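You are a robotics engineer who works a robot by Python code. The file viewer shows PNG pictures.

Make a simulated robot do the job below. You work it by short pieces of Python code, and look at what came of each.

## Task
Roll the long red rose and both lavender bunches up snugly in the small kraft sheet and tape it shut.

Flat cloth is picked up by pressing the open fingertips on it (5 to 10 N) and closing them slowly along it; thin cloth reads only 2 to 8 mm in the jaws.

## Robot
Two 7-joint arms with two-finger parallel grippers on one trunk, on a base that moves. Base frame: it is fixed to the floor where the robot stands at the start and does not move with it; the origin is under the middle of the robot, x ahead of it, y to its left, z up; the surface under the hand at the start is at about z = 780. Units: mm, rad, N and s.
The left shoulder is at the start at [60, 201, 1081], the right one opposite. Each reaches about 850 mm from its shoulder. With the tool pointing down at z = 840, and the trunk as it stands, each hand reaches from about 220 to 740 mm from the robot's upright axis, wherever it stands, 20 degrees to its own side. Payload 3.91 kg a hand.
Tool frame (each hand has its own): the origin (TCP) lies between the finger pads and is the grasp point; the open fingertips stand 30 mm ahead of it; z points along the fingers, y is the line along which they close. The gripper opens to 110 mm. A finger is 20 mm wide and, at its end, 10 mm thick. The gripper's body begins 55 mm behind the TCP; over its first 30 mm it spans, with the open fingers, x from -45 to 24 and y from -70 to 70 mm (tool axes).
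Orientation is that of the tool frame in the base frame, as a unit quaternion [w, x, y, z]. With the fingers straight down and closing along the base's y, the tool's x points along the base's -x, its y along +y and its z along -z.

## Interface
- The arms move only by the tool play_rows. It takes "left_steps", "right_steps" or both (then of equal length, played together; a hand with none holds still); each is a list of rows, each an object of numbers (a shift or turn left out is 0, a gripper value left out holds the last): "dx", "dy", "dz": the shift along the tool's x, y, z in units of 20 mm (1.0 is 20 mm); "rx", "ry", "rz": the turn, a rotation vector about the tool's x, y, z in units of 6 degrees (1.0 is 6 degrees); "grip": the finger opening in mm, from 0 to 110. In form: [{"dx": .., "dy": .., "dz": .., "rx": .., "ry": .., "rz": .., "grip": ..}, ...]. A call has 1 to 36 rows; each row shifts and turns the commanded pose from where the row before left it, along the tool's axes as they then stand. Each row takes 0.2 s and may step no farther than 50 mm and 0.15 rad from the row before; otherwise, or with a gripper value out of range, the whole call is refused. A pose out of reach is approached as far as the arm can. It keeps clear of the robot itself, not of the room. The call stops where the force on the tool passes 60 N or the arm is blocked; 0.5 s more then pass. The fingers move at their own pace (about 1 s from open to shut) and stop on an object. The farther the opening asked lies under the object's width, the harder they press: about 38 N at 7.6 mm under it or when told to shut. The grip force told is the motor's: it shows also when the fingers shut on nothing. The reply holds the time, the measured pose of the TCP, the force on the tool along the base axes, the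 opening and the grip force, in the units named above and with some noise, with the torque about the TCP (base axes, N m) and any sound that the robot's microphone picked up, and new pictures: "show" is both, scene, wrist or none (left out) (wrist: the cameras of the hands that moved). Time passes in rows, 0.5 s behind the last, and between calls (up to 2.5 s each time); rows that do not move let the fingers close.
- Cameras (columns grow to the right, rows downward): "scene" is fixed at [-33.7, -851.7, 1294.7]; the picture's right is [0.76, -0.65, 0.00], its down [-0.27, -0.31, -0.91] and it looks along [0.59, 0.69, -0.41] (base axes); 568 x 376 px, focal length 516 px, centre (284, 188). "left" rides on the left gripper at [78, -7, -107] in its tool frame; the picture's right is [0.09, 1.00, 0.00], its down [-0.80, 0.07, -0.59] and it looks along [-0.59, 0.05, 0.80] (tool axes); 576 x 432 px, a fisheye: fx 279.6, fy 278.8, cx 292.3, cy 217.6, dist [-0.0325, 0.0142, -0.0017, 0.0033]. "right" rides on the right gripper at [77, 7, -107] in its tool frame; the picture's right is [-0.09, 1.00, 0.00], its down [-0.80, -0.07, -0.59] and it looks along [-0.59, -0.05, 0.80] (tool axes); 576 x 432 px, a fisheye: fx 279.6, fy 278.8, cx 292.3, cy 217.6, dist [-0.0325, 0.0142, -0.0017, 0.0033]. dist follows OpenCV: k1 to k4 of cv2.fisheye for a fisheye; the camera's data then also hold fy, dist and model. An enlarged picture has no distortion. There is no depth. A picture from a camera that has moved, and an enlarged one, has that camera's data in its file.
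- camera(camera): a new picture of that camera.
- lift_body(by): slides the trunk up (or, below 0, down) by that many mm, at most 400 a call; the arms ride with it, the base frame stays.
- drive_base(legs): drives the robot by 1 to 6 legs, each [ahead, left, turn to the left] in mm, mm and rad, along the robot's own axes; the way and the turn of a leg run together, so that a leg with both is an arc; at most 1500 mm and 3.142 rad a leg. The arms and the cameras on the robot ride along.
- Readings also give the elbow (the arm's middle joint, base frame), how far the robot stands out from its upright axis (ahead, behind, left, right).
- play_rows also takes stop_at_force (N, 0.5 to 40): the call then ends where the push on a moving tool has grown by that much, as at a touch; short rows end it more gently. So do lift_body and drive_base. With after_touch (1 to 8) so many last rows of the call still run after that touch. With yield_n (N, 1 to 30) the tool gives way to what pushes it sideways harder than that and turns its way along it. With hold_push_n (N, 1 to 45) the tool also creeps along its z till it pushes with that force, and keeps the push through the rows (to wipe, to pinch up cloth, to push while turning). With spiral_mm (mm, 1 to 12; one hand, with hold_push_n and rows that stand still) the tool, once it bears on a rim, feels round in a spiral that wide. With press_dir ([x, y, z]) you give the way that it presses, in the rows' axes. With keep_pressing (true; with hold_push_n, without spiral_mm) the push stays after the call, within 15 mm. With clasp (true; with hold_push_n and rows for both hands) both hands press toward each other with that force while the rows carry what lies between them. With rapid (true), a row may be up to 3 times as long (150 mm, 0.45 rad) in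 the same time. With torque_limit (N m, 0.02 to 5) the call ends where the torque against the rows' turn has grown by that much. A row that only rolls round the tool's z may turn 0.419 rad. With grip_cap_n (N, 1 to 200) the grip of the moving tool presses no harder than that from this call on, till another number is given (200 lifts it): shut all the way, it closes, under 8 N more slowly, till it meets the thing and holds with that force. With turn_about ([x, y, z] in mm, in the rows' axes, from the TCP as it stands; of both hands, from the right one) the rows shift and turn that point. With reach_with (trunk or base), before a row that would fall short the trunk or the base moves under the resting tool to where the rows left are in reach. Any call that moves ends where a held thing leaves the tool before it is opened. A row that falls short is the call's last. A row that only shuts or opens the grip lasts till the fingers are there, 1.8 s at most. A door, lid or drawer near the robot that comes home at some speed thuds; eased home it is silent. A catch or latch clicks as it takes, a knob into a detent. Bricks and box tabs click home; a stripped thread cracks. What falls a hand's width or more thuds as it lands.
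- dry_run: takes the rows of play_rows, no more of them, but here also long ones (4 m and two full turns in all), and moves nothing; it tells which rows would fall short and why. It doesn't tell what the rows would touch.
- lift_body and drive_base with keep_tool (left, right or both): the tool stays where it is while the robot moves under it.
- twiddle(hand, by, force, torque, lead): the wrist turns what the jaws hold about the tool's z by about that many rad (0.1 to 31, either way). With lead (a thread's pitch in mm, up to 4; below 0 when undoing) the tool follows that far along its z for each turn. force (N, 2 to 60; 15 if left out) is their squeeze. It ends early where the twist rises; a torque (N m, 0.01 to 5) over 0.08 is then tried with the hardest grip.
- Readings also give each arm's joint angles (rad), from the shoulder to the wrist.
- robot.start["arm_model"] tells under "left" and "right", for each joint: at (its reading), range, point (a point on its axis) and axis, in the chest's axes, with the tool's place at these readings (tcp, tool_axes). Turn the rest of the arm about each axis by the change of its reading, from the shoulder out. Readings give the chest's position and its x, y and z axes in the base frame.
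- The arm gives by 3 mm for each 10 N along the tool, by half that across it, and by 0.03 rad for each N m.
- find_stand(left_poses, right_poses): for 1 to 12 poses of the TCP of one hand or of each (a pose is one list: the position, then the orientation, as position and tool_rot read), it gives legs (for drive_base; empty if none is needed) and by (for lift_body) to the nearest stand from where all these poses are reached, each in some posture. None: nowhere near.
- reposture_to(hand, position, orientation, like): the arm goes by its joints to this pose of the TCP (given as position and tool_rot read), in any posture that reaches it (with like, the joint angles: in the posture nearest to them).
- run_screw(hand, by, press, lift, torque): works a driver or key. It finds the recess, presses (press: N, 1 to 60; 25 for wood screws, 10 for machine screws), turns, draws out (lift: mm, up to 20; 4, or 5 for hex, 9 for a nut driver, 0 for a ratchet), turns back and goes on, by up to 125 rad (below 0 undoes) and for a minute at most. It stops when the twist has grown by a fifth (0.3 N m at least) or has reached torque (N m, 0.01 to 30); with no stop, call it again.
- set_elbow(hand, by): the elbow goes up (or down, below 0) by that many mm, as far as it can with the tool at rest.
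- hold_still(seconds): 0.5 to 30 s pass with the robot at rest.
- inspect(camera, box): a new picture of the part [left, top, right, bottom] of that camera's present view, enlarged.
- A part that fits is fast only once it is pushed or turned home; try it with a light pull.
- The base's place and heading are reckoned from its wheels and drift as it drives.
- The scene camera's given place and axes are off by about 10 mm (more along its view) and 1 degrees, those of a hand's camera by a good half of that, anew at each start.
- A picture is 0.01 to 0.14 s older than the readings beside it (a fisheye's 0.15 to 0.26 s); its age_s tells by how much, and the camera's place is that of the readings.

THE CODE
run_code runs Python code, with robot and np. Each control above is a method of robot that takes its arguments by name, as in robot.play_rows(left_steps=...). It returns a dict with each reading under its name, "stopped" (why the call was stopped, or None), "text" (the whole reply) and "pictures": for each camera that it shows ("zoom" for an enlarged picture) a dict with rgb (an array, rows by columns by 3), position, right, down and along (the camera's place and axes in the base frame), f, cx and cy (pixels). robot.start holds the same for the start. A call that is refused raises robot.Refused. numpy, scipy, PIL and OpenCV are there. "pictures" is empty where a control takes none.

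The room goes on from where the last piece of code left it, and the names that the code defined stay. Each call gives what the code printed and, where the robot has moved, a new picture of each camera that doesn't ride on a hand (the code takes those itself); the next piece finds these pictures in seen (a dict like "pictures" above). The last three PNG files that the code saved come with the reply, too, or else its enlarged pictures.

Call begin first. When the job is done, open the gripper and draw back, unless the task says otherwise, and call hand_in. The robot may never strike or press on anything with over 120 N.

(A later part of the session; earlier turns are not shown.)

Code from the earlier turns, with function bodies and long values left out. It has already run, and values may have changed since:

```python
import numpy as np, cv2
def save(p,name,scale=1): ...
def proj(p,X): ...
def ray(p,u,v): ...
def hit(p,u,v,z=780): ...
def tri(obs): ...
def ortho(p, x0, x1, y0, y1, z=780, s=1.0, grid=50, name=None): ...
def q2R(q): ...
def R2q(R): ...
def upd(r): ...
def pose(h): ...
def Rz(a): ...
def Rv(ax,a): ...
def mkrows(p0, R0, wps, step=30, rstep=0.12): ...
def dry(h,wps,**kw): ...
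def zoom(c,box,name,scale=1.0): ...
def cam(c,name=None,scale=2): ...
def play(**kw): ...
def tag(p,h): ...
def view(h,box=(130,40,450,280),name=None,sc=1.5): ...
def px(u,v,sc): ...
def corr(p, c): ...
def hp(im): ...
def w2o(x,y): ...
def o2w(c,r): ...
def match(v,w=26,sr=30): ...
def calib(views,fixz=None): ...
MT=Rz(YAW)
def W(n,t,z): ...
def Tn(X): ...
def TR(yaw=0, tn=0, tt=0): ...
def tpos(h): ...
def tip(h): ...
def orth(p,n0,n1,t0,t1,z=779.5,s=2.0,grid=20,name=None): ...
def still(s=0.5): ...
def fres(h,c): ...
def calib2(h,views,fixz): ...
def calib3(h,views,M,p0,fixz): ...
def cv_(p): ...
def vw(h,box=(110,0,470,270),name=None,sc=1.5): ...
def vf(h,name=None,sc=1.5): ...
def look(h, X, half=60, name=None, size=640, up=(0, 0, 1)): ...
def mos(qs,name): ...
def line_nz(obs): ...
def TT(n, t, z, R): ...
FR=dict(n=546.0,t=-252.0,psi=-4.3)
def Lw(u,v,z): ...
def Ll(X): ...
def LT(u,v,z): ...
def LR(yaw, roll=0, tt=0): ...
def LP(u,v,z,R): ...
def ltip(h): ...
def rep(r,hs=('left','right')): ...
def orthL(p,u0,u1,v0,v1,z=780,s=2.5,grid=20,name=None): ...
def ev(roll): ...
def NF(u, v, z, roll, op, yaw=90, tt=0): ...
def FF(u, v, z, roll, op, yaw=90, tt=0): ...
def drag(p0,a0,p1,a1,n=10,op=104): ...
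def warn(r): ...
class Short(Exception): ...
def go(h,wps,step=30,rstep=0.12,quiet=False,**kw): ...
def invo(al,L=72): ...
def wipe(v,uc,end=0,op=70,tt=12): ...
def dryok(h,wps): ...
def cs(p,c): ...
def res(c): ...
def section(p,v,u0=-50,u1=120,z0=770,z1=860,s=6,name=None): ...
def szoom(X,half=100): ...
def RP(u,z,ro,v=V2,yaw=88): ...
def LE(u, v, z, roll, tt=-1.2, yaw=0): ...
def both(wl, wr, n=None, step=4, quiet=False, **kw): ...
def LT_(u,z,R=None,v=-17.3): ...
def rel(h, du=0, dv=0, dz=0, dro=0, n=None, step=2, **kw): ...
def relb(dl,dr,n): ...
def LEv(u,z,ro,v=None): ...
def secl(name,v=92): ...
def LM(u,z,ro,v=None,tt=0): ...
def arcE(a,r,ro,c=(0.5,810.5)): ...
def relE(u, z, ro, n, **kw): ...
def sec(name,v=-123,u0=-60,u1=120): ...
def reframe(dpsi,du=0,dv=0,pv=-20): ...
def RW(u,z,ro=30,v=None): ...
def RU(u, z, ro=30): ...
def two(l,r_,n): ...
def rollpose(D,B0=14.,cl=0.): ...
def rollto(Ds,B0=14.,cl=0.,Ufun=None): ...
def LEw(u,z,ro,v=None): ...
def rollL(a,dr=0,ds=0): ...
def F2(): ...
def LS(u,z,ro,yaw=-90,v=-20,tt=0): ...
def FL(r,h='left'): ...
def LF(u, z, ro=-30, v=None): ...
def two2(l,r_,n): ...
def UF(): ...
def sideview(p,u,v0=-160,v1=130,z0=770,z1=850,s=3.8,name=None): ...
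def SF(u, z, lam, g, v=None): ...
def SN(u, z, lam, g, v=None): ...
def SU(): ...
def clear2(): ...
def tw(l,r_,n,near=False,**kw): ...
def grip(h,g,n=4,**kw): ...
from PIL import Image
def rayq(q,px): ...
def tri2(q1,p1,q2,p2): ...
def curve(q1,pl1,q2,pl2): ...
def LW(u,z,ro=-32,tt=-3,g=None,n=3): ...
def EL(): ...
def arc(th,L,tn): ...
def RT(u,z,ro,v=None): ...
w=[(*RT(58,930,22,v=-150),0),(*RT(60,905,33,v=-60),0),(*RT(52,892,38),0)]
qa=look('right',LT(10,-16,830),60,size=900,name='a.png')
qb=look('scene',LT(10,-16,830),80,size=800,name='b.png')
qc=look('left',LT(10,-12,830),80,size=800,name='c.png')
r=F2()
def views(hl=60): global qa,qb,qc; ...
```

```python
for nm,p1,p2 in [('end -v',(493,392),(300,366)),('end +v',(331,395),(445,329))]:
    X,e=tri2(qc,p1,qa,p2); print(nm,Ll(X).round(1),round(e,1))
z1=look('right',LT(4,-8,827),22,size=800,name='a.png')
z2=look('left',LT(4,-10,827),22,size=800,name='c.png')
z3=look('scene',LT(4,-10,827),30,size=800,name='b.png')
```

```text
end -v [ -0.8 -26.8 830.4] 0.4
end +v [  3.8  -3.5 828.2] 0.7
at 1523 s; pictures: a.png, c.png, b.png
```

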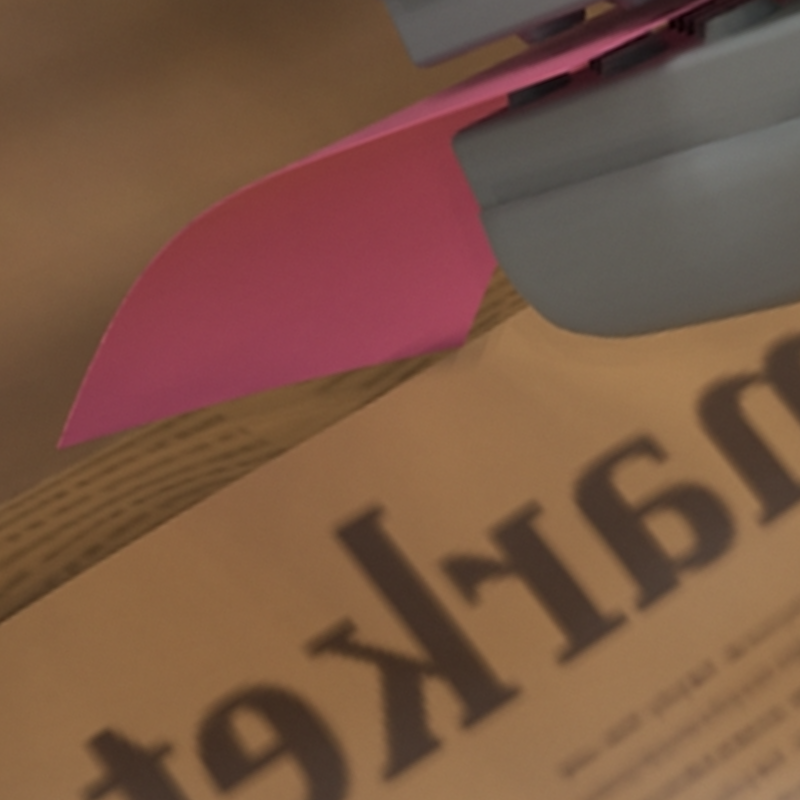

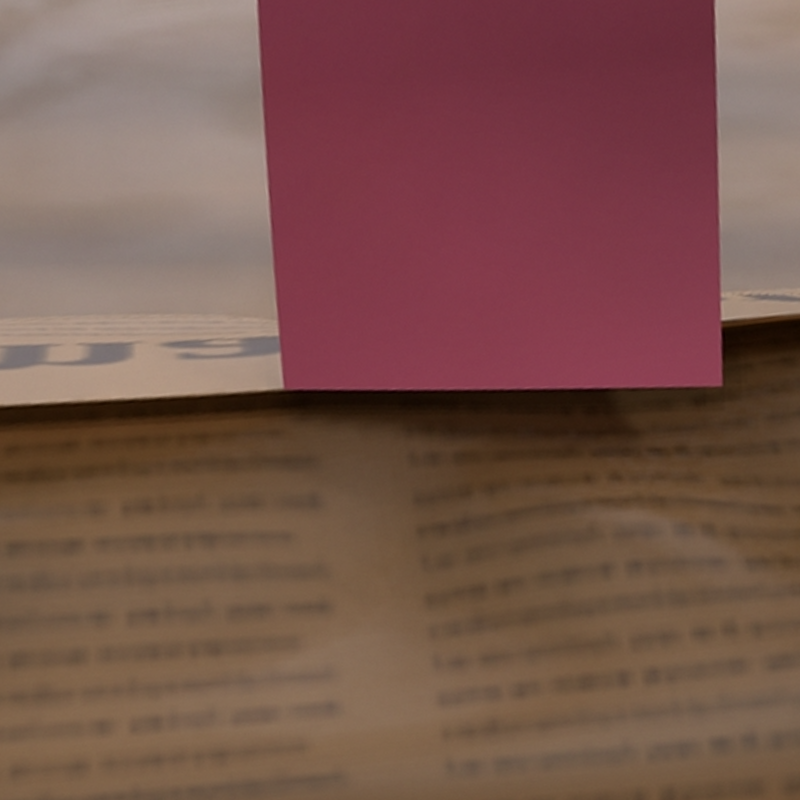

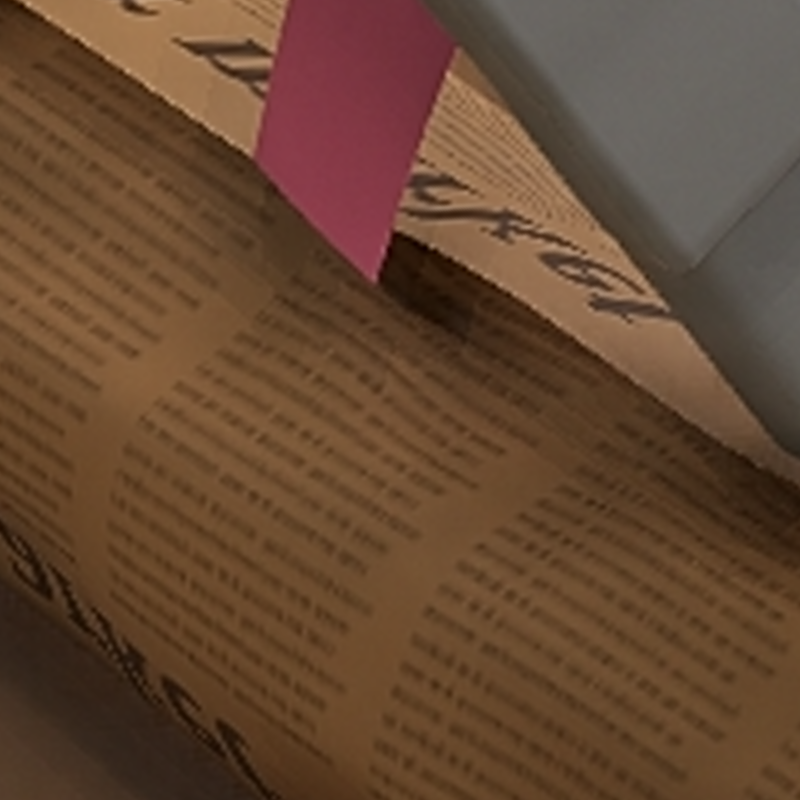

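```python
ims=[]
for k,(u,z) in enumerate([(28,875.5),(28.5,878.5)]):
    go('right',[(*RT(u,z,44),0,3)],quiet=True); r=F2(); EL()
    ims.append(look('left',LT(5,-12,832),55,size=700)['rgb'])
Image.fromarray(np.hstack(ims)).save('c.png')
qa=look('right',LT(10,-16,826),60,size=800,name='a.png')
qb=look('scene',LT(10,-16,826),60,size=800,name='b.png')
```

```text
t=1524.2 stop=None
 left ltip=[ 24.8  -7.5 830.1] F=[-0.2  0.3  0.3] op=95.5 gf=0.0
 right ltip=[ 27.  -11.5 874.4] F=[-0.2  0.1  0.1] op=1.6 gf=37.8
  left low edge [ 16.3 824.9] lean -31.8 v -7.5
t=1525.5 stop=None
 left ltip=[ 24.8  -7.5 830.1] F=[ 0.3 -0.2  0.2] op=95.5 gf=0.0
 right ltip=[ 27.  -11.2 877.9] F=[-0.   0.2 -0.1] op=1.6 gf=38.5
  left low edge [ 16.3 824.9] lean -31.8 v -7.5
at 1526 s; pictures: scene, c.png, a.png, b.png
```

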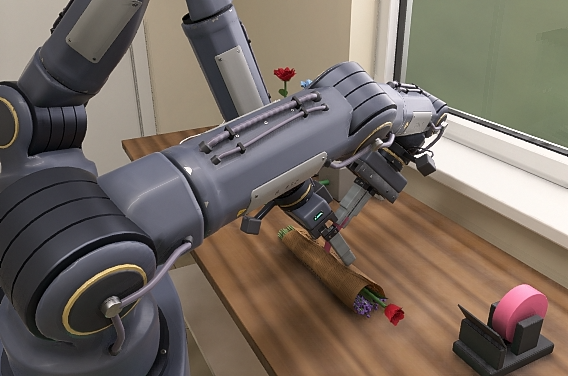

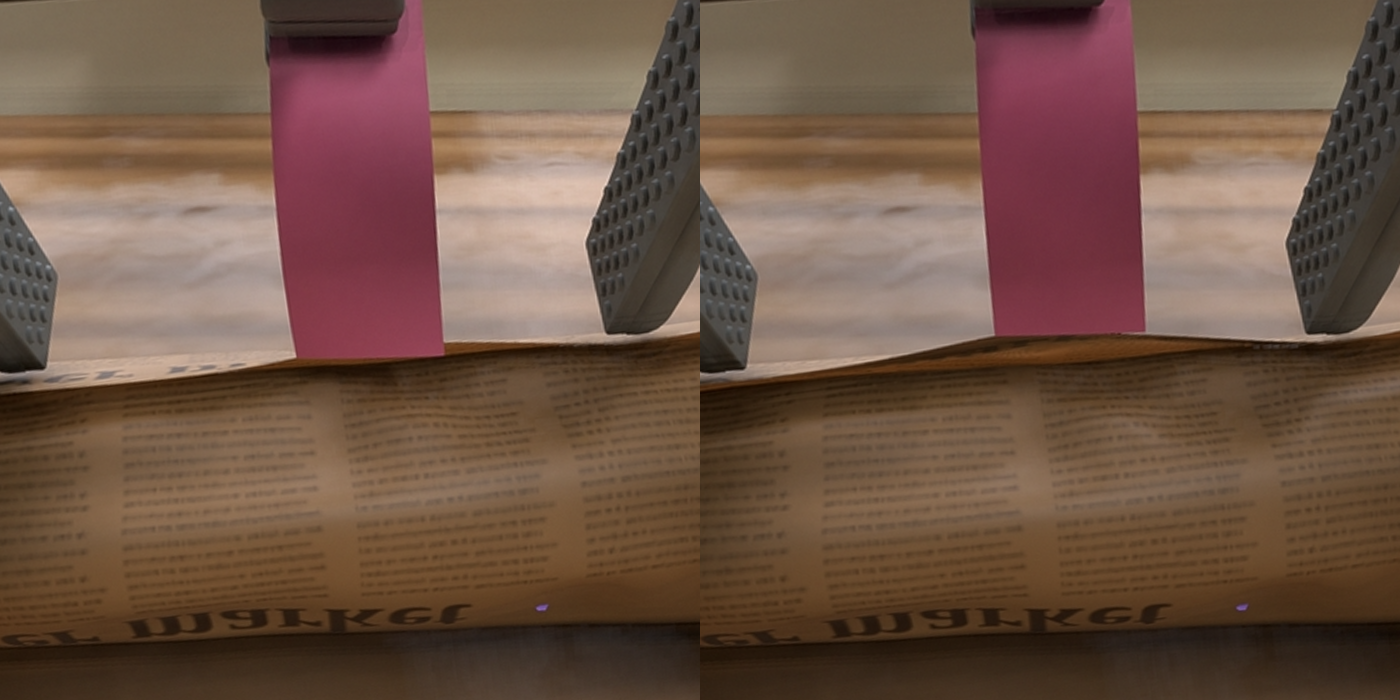

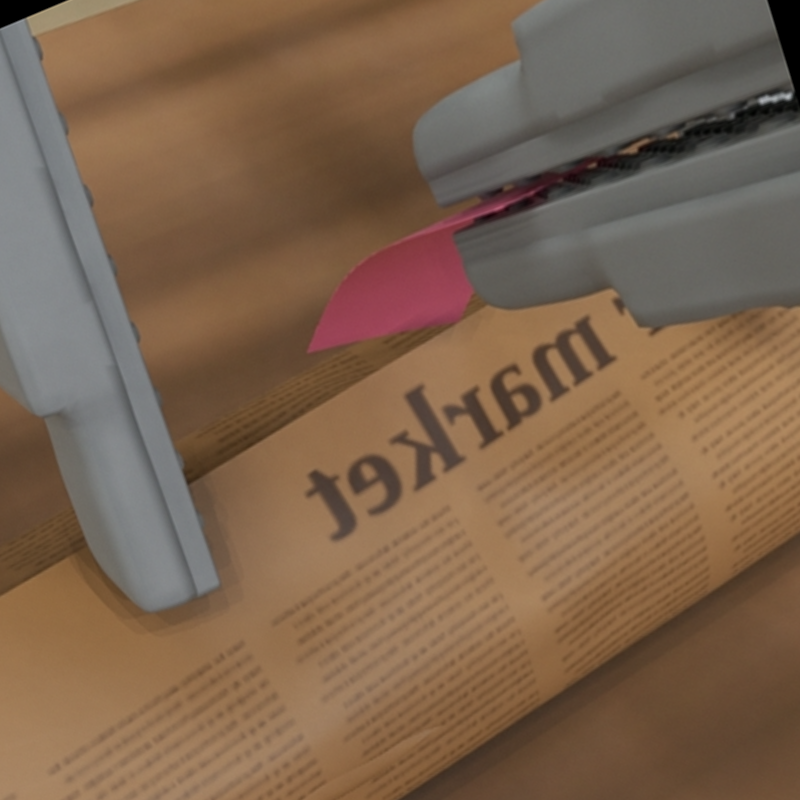

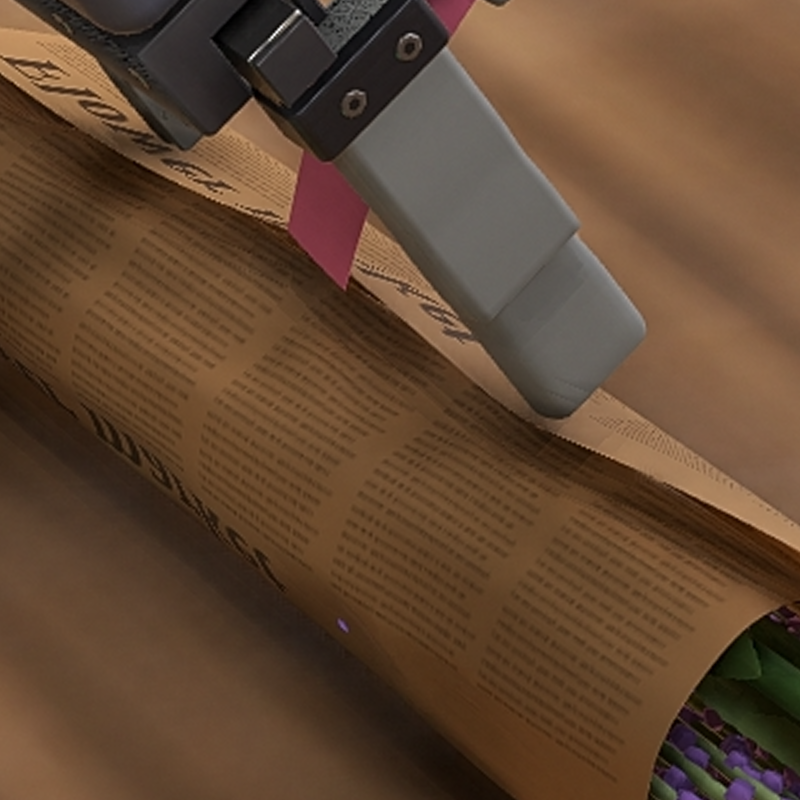

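```python
go('right',[(*RT(26,874.5,44),0,3)],quiet=True)
VL=-14
go('left',[LW(15,825,tt=-3,g=70,n=5)],quiet=True,grip_cap_n=8); r=F2(); EL()
VL=-15.5
go('left',[LW(13,824.5,tt=-3,g=44,n=6)],quiet=True); r=F2(); EL(); print(clear2())
views()
```

```text
t=1529.0 stop=None
 left ltip=[ 24.2 -15.3 830.9] F=[0.4 0.2 0.3] op=70.4 gf=0.1
 right ltip=[ 27.2 -12.1 875.6] F=[0.1 0.3 0.1] op=1.6 gf=37.6
  left low edge [ 15.8 825.6] lean -32.0 v -15.3
t=1532.4 stop=None
 left ltip=[ 20.2 -15.  829.8] F=[0.3 0.  0.1] op=43.4 gf=0.0
 right ltip=[ 27.2 -12.6 875.9] F=[-0.1  0.2  0.2] op=1.6 gf=37.6
  left low edge [ 11.7 824.5] lean -32.1 v -15.0
22.4
at 1532 s; pictures: scene, a.png, b.png, c.png
```

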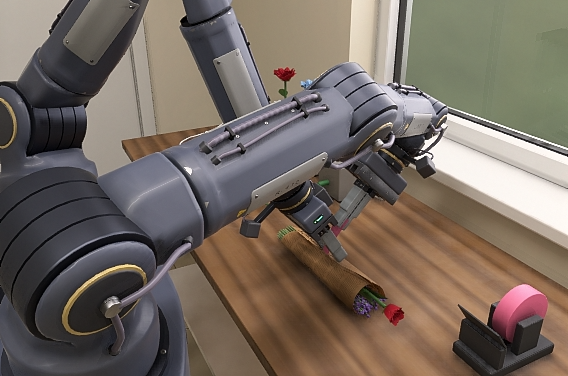

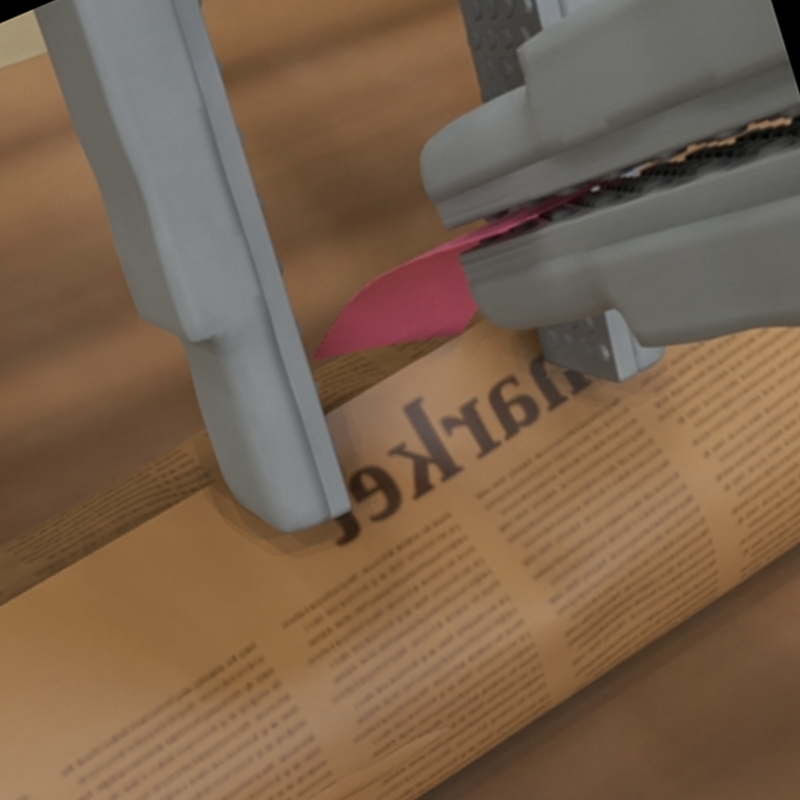

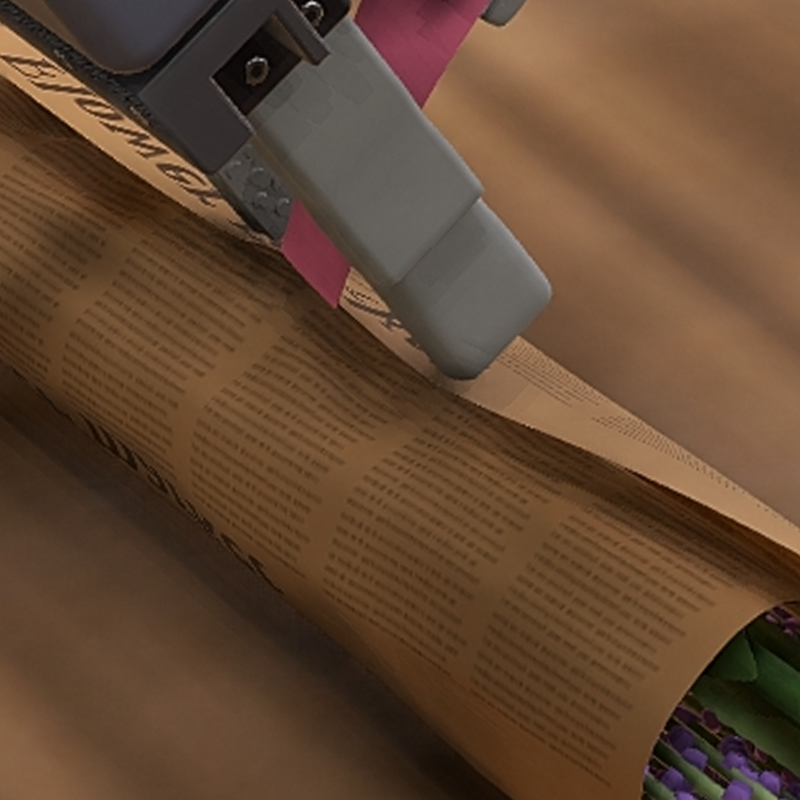

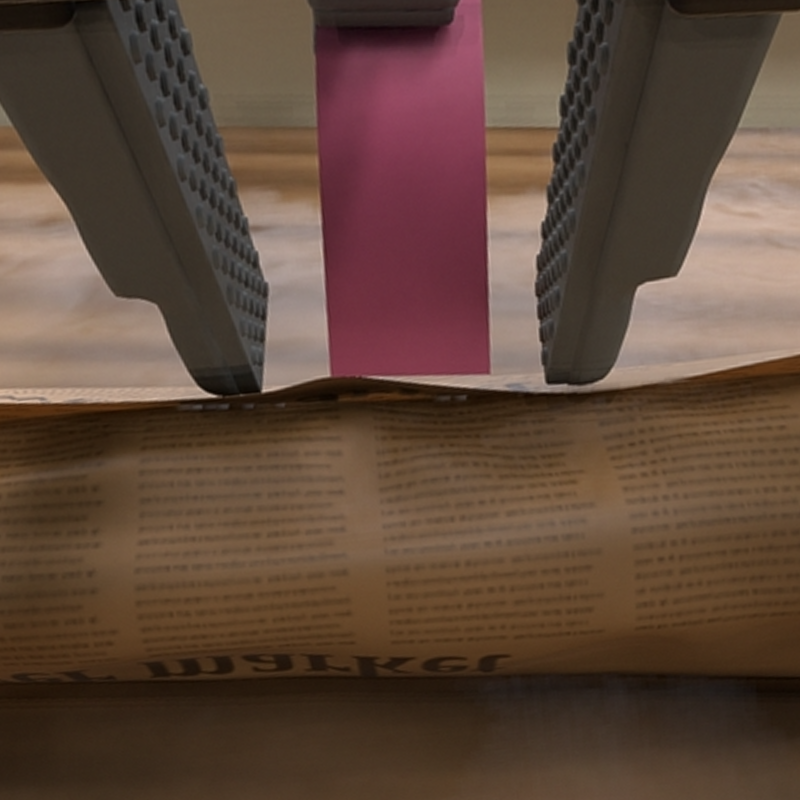

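```python
VL=-16
go('left',[LW(11.5,823.5,tt=-3,g=37,n=4)],quiet=True); r=F2(); EL()
ims=[look('left',LT(5,-14,830),35,size=500)['rgb']]
for k,(u,z) in enumerate([(24,879),(22,882)]):
    go('right',[(*RT(u,z,43),0,3)],quiet=True); r=still(1.0); rep(r); print(clear2())
    ims.append(look('left',LT(5,-14,830),35,size=500)['rgb'])
Image.fromarray(np.hstack(ims)).save('c.png')
qa=look('right',LT(10,-16,826),60,size=800,name='a.png')
qb=look('scene',LT(10,-16,826),60,size=800,name='b.png')
```

```text
t=1534.2 stop=None
 left ltip=[ 19.5 -15.3 828. ] F=[0.2 0.4 0.4] op=39.6 gf=0.1
 right ltip=[ 27.2 -12.6 875.9] F=[0.1 0.  0.4] op=1.6 gf=38.1
  left low edge [ 11.  822.7] lean -31.9 v -15.3
t=1536.6 stop=None
 left ltip=[ 19.5 -15.8 827.4] F=[-0.  -0.2  0. ] op=36.7 gf=0.0
 right ltip=[ 24.6 -11.8 877.5] F=[-0.   0.  -0.1] op=1.6 gf=37.9
17.8
t=1538.5 stop=None
 left ltip=[ 19.5 -15.8 827.5] F=[ 0.2 -0.1  0.5] op=36.7 gf=0.2
 right ltip=[ 22.1 -14.4 883.6] F=[-0.1  0.1 -0.1] op=1.6 gf=38.0
11.9
at 1539 s; pictures: scene, c.png, a.png, b.png
```

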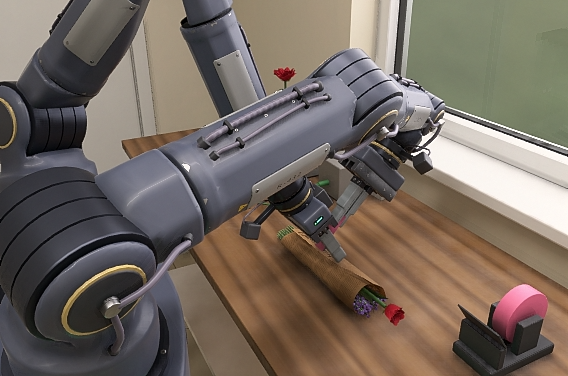

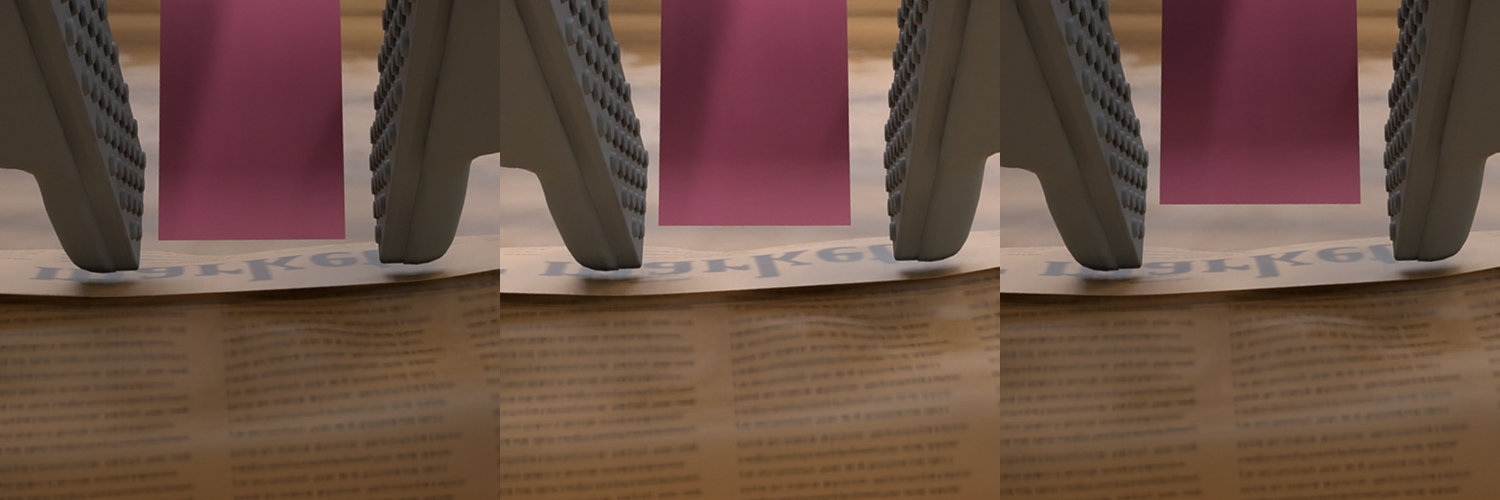

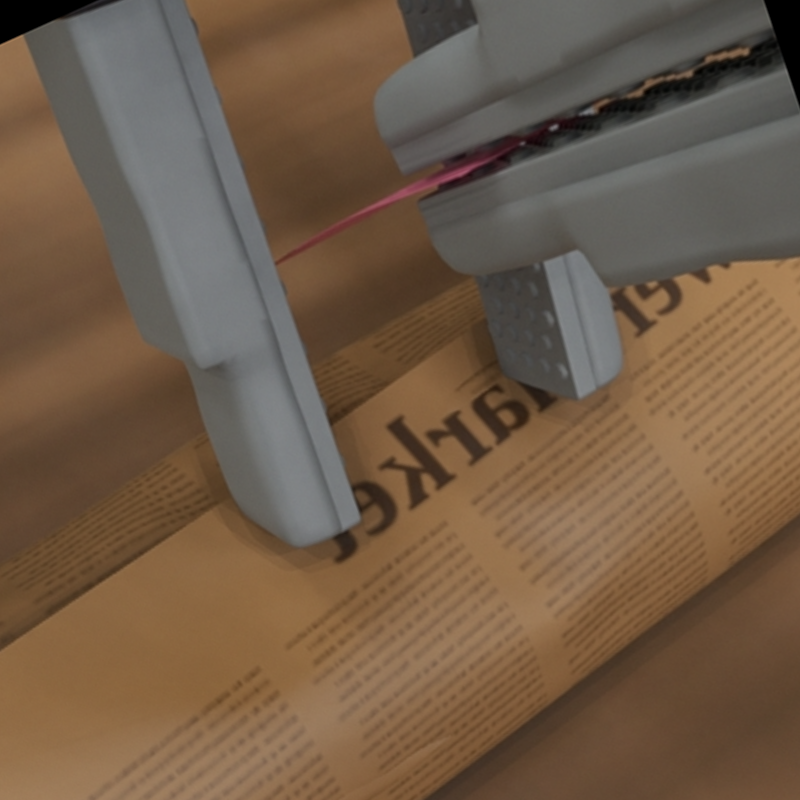

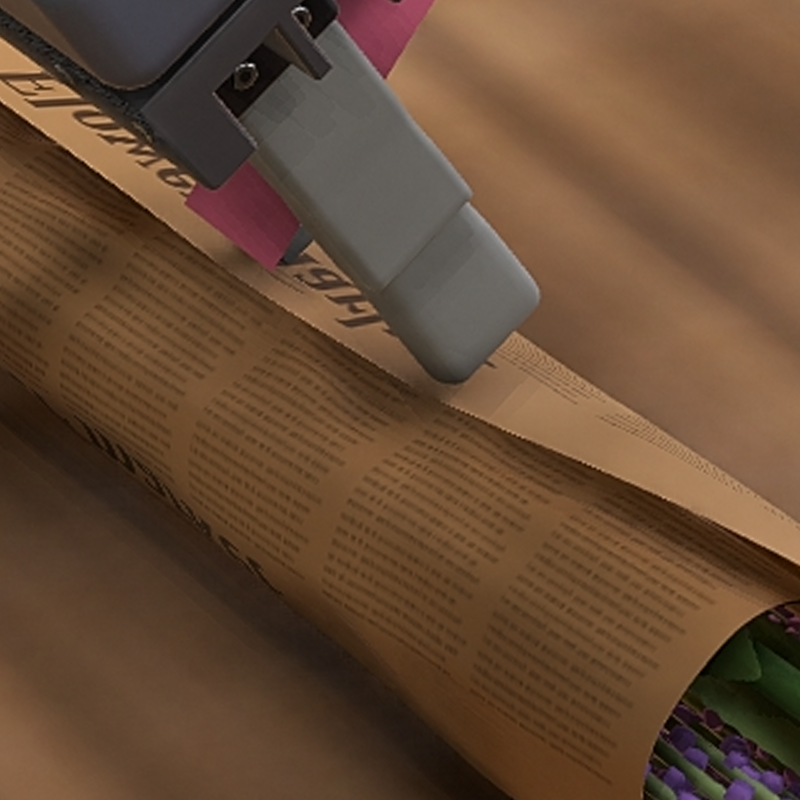

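```python
def rayL(q,px,us):
    o,d=rayq(q,px); o=Ll(o); d=(MT@Rz(FR['psi'])).T@d
    return [(o+d*(u-o[0])/d[0]).round(1) for u in us]
for px in [(100,512),(330,352),(400,312),(470,280)]: print('sil',px,rayL(qa,px,(-10,0)))
for px in [(100,578),(335,416),(400,376),(470,330)]: print('seam',px,rayL(qa,px,(0,6)))
VL=-14
go('left',[LW(11.5,823.5,tt=-3,g=54,n=7)],quiet=True); r=F2(); EL()
go('right',[(*RT(23,868,45),0,5)],quiet=True); r=F2(); EL(); print(clear2(),r['right_joint angles'])
views()
```

```text
sil (100, 512) [array([-10. , -58.9, 810.1]), array([  0. , -61.7, 824.7])]
sil (330, 352) [array([-10. , -15.1, 817.4]), array([  0. , -21.5, 831.4])]
sil (400, 312) [array([-10. ,  -1. , 817.6]), array([  0. ,  -8.4, 831.6])]
sil (470, 280) [array([-10. ,  14. , 815.8]), array([  0. ,   5.3, 829.9])]
seam (100, 578) [array([  0. , -64.6, 809.5]), array([  6. , -66.1, 819.1])]
seam (335, 416) [array([  0. , -21.3, 815.5]), array([  6. , -25.1, 824.8])]
seam (400, 376) [array([  0. ,  -8.4, 816.1]), array([  6. , -12.9, 825.4])]
seam (470, 330) [array([  0. ,   5.9, 817.5]), array([  6. ,   0.7, 826.7])]
t=1541.3 stop=None
 left ltip=[ 20.4 -14.6 830.4] F=[ 0.  -0.   0.3] op=53.6 gf=0.1
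 right ltip=[ 22.1 -14.4 883.6] F=[-0.   0.2  0.7] op=1.6 gf=38.0
  left low edge [ 11.9 825.1] lean -31.9 v -14.6
t=1543.1 stop=None
 left ltip=[ 20.5 -14.5 830.3] F=[ 0.  -0.1  0.4] op=53.6 gf=0.1
 right ltip=[ 22.4  -9.9 866.9] F=[ 0.2  0.1 -0. ] op=1.6 gf=38.3
  left low edge [ 12. 825.] lean -31.9 v -14.5
22.9 [-0.281, 1.532, 0.283, 0.515, -0.246, 1.955, -1.014]
at 1543 s; pictures: scene, a.png, b.png, c.png
```

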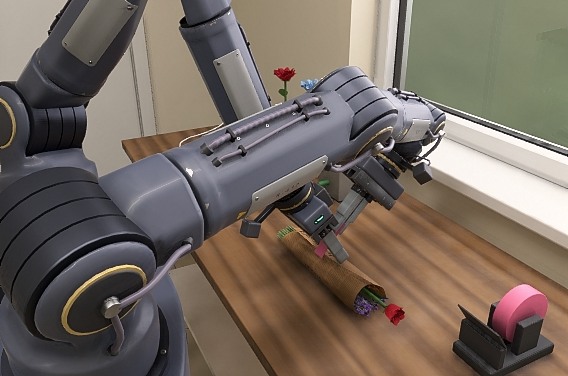

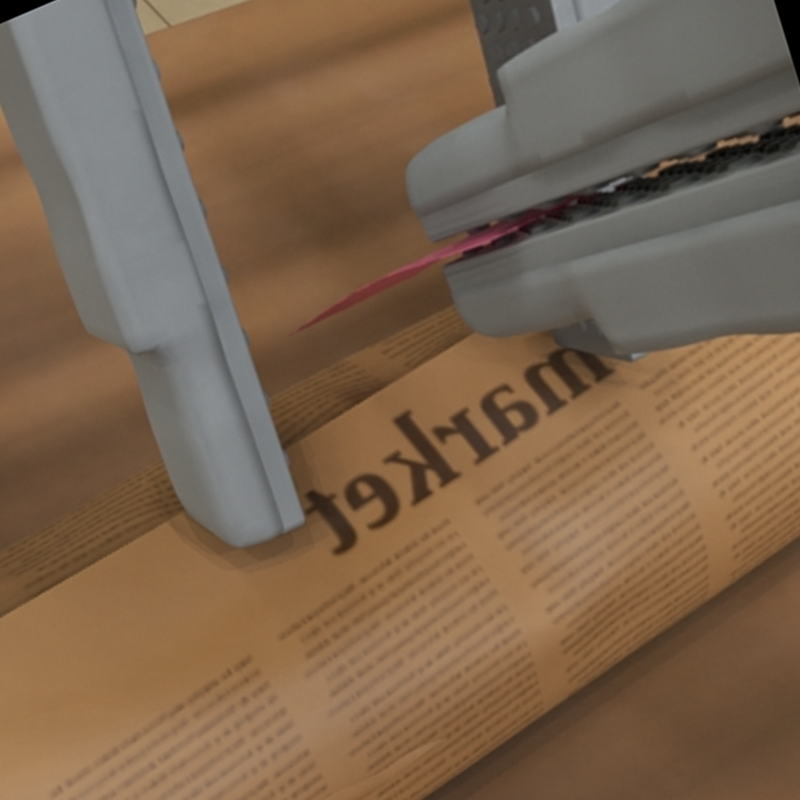

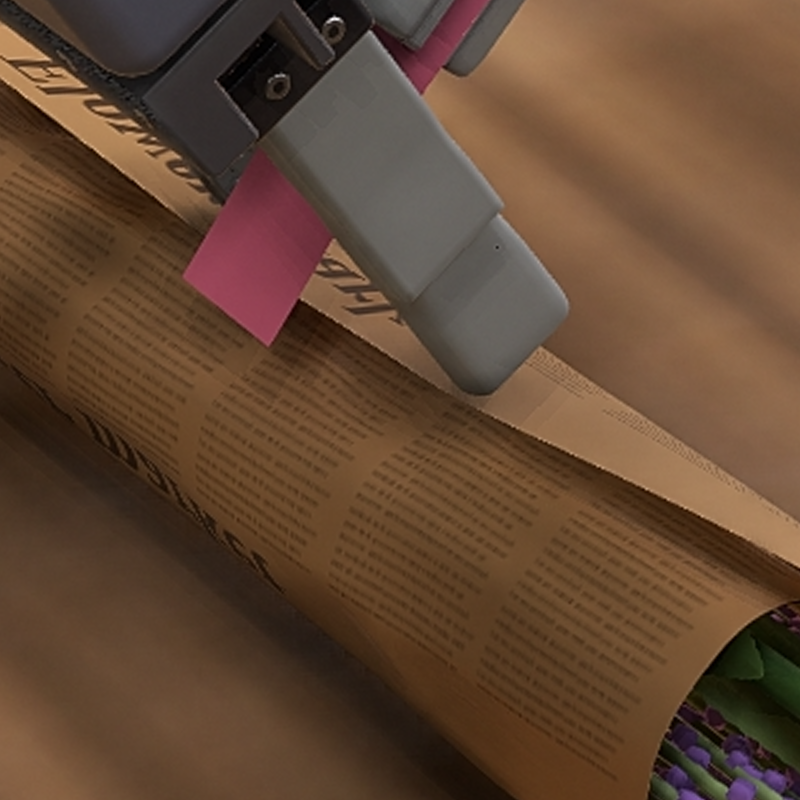

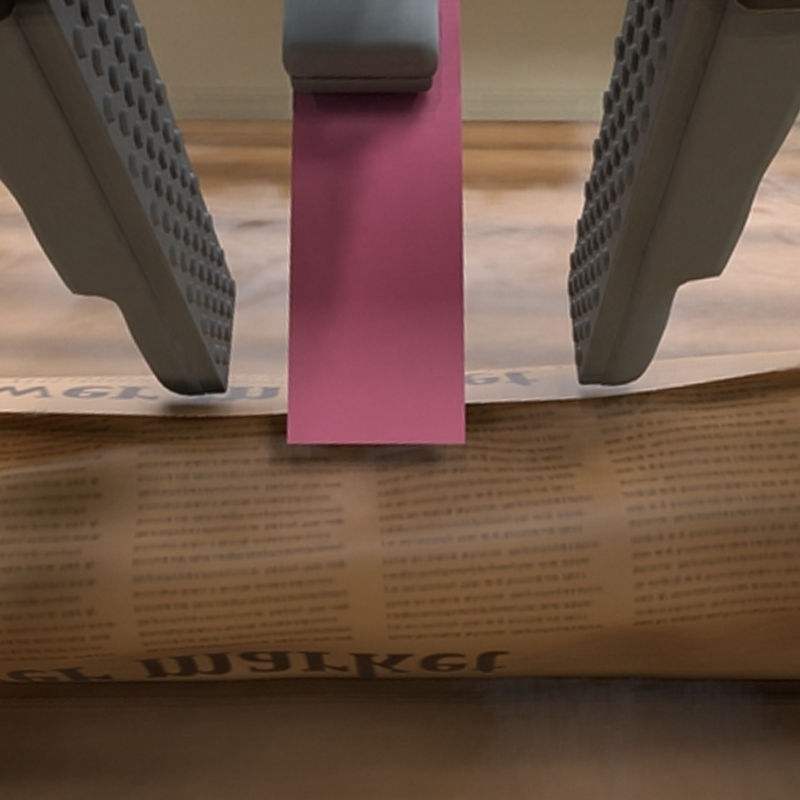

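```python
go('left',[LW(12,824,ro=-39,tt=-3,g=58,n=5)],quiet=True); r=F2(); EL()
VT=-11
go('right',[(*RT(17.5,863,45),0,3),(*RT(17,855,45),0,4)],quiet=True); r=F2(); EL(); print(clear2(),r['right_joint angles'])
views()
```

```text
t=1545.0 stop=None
 left ltip=[ 20.3 -14.7 830.2] F=[-0.1  0.2  0. ] op=57.4 gf=0.1
 right ltip=[ 22.4  -9.9 867. ] F=[ 0.  -0.6 -0. ] op=1.6 gf=37.9
  left low edge [ 12.5 823.9] lean -38.8 v -14.7
t=1547.3 stop=None
 left ltip=[ 20.3 -14.7 830.2] F=[-0.2  0.2  0.3] op=57.4 gf=0.0
 right ltip=[ 17.  -10.4 855. ] F=[ 0.2  0.  -0.1] op=1.6 gf=37.9
  left low edge [ 12.5 823.9] lean -38.8 v -14.7
20.6 [-0.274, 1.541, 0.279, 0.541, -0.25, 1.934, -1.019]
at 1547 s; pictures: scene, a.png, b.png, c.png
```

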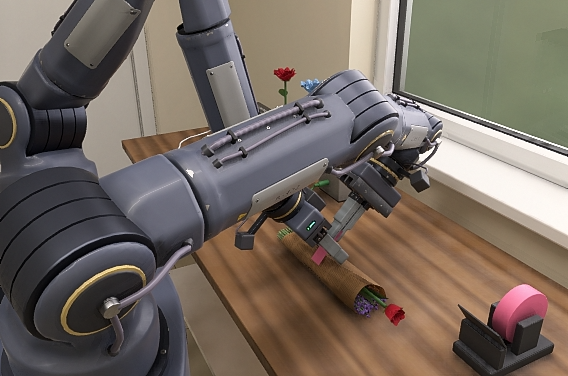

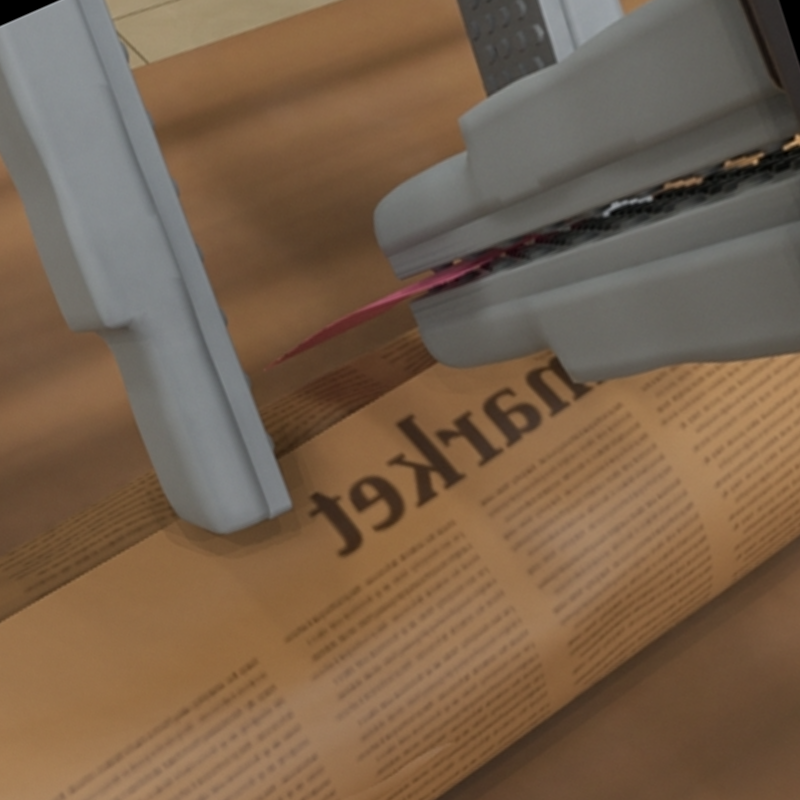

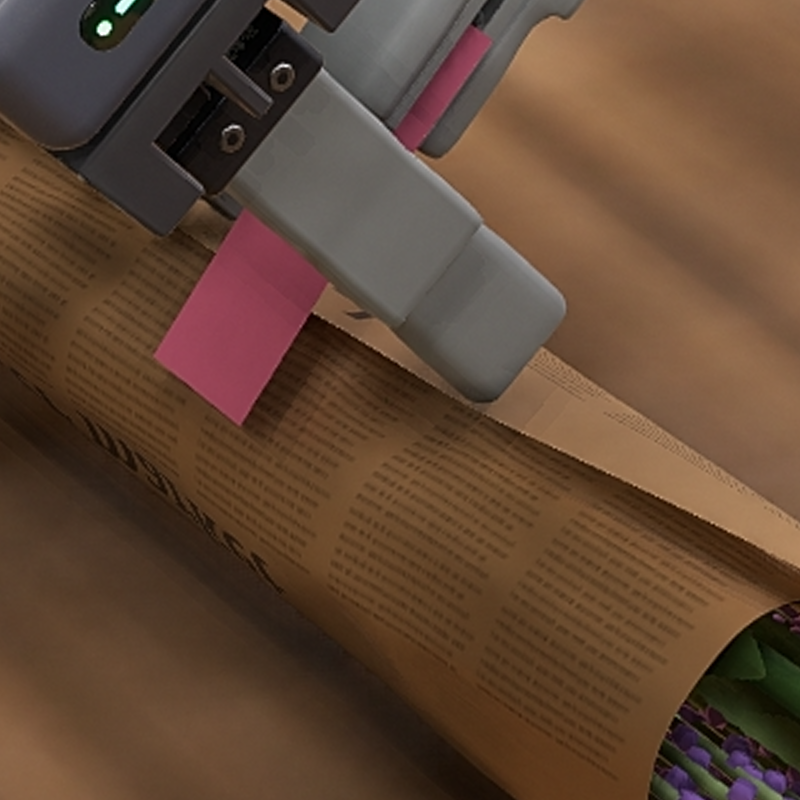

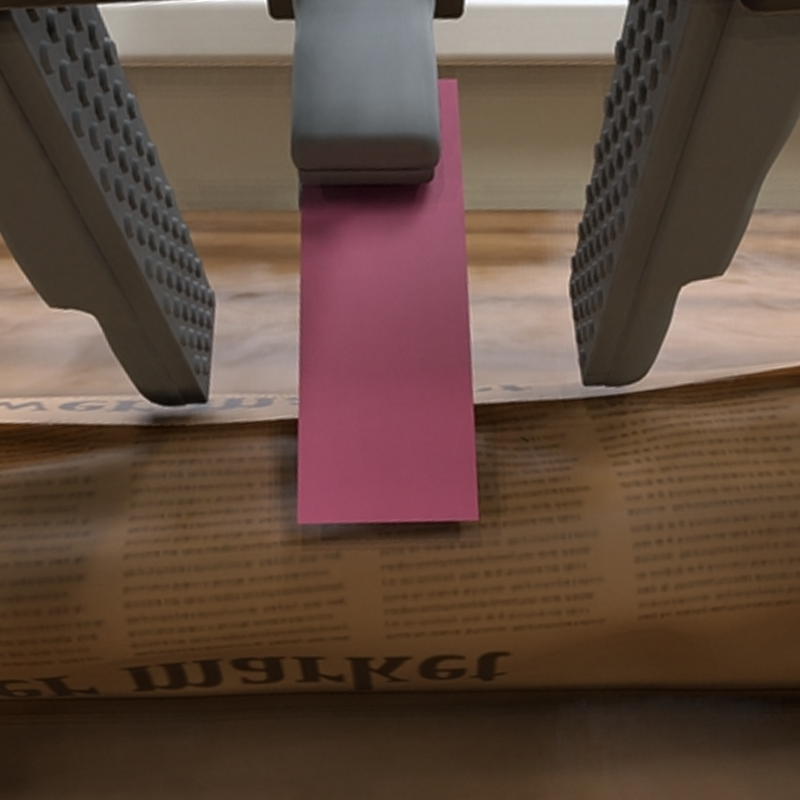

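```python
from scipy.spatial import cKDTree
def clearP(L,Rr_,gl,gr,show=False):
    def pts(p,R,boxes):
        o=[];ids=[]
        for k,(x0,x1,y0,y1,z0,z1) in enumerate(boxes):
            g=np.stack(np.meshgrid(np.linspace(x0,x1,11),np.linspace(y0,y1,21),np.linspace(z0,z1,13)),-1).reshape(-1,3); o.append(g@R.T+p); ids+= [k]*len(g)
        return np.vstack(o),np.array(ids)
    def bx(g): return [(-24,24,-70,70,-85,-55),(-50,0,-25,25,-125,-55),(-35,35,-50,50,-130,-85),(-12,12,g/2,g/2+20,-55,10),(-12,12,-g/2-20,-g/2,-55,10),(-10,10,g/2,g/2+10,10,30),(-10,10,-g/2-10,-g/2,10,30)]
    a,ia=pts(*L,bx(gl)); b,ib=pts(*Rr_,bx(gr))
    d,j=cKDTree(a).query(b); i=d.argmin(); return round(float(d[i]),1),int(ia[j[i]]),int(ib[i])
print(clearP(pose('left'),pose('right'),57,1.6))
for ll in (-39,-45,-50):
    for ro,(u,z) in [(33,(8,846)),(33,(4,850)),(38,(10,845)),(45,(13.5,843))]:
        print(ll,ro,(u,z),clearP(LE(12,VL,824,ll,tt=-3),RT(u,z,ro),57,1.6),clearP(LE(4,VL,824,ll,tt=-3),RT(u,z,ro),57,1.6))
```

```text
(15.4, 3, 6)
-39 33 (8, 846) (10.0, 1, 0) (15.7, 5, 6)
-39 33 (4, 850) (9.4, 1, 0) (15.6, 1, 0)
-39 38 (10, 845) (15.9, 5, 6) (15.6, 5, 6)
-39 45 (13.5, 843) (15.7, 5, 6) (15.5, 5, 6)
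-45 33 (8, 846) (16.0, 5, 6) (15.7, 5, 6)
-45 33 (4, 850) (16.3, 5, 6) (15.9, 5, 6)
-45 38 (10, 845) (15.8, 5, 6) (15.5, 5, 6)
-45 45 (13.5, 843) (15.6, 5, 6) (15.5, 5, 6)
-50 33 (8, 846) (15.9, 5, 6) (15.6, 5, 6)
-50 33 (4, 850) (16.2, 5, 6) (15.9, 5, 6)
-50 38 (10, 845) (15.7, 5, 6) (15.5, 5, 6)
-50 45 (13.5, 843) (15.5, 5, 6) (15.5, 5, 6)
at 1547 s; pictures: none, as the robot has not moved
```

```python
w=[LW(12,824,ro=-45,tt=-3,n=4)]
print(dryok('left',w)); go('left',w,quiet=True); r=F2(); EL()
w=[(*RT(11,854,40),0,3),(*RT(3,850,33),0,4)]
print(dryok('right',w)); go('right',w,quiet=True); r=F2(); EL(); print(clearP(pose('left'),pose('right'),57,1.6))
views(); sec('b.png')
```

```text
True
t=1549.0 stop=None
 left ltip=[ 18.9 -13.5 830.3] F=[ 0.2 -0.4  0. ] op=57.4 gf=0.1
 right ltip=[ 17.  -10.5 855. ] F=[-0.4 -0.   0.2] op=1.6 gf=38.3
  left low edge [ 11.8 823.2] lean -45.0 v -13.5
True
t=1551.2 stop=None
 left ltip=[ 18.4 -14.2 830.7] F=[ 0.3 -0.3  0.1] op=57.4 gf=0.2
 right ltip=[  3.  -12.4 850.9] F=[0.3 0.1 0.3] op=1.6 gf=38.1
  left low edge [ 11.3 823.6] lean -45.0 v -14.2
(17.5, 5, 6)
at 1551 s; pictures: scene, a.png, c.png, b.png
```

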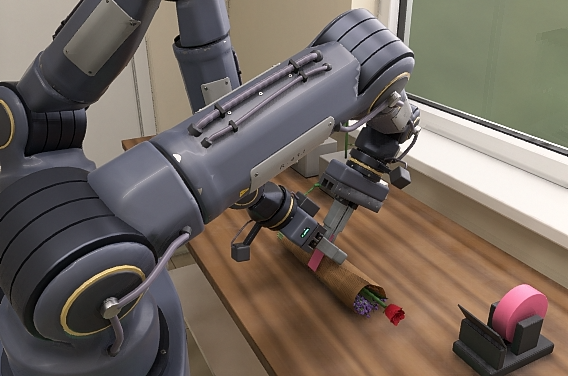

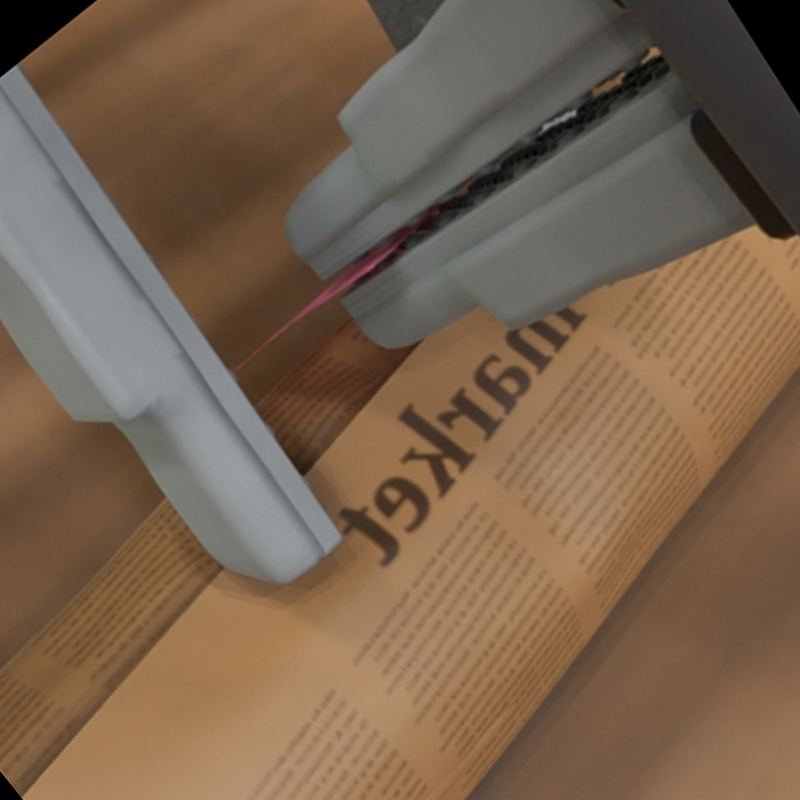

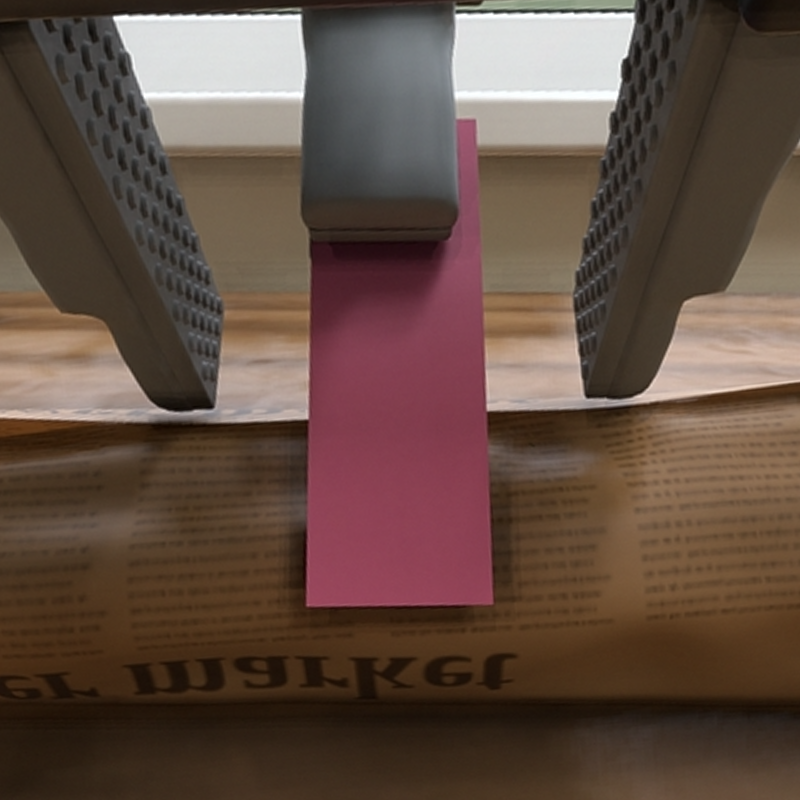

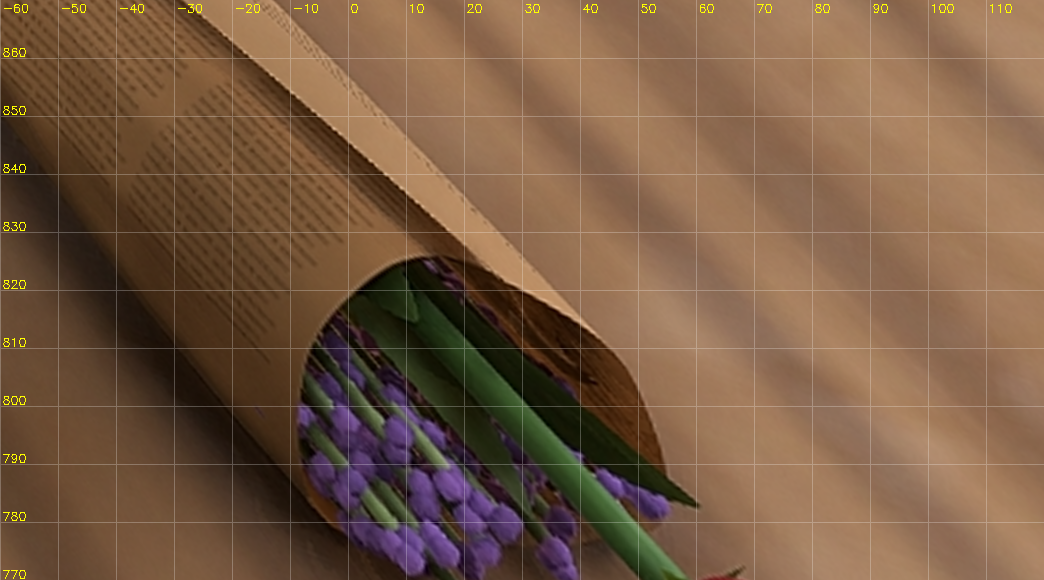

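```python
VT=-11.5
go('right',[(*RT(8.5,846.5,33),0,4)],quiet=True); r=F2(); EL()
i1=look('right',LT(-5,-14,822),35,size=700)['rgb']; j1=look('left',LT(-5,-14,822),45,size=700)['rgb']
go('right',[(*RT(12.5,843,36),0,4)],quiet=True); r=F2(); EL()
i2=look('right',LT(-5,-14,822),35,size=700)['rgb']; j2=look('left',LT(-5,-14,822),45,size=700)['rgb']
Image.fromarray(np.hstack([i1,i2])).save('a.png'); Image.fromarray(np.hstack([j1,j2])).save('c.png')
qb=look('scene',LT(0,-16,822),50,size=800,name='b.png')
```

```text
t=1553.1 stop=None
 left ltip=[ 18.4 -14.2 830.7] F=[ 0.8 -0.1  0.1] op=57.4 gf=0.1
 right ltip=[  8.7 -10.6 847.5] F=[ 0.2 -0.1 -0.1] op=1.6 gf=38.3
  left low edge [ 11.3 823.6] lean -45.0 v -14.2
t=1554.9 stop=None
 left ltip=[ 18.4 -14.2 830.7] F=[-0.  -0.2  0.2] op=57.4 gf=0.0
 right ltip=[ 11.2 -11.3 841.4] F=[0.2 0.1 0.1] op=1.6 gf=38.3
  left low edge [ 11.3 823.6] lean -45.0 v -14.2
at 1555 s; pictures: scene, a.png, c.png, b.png
```

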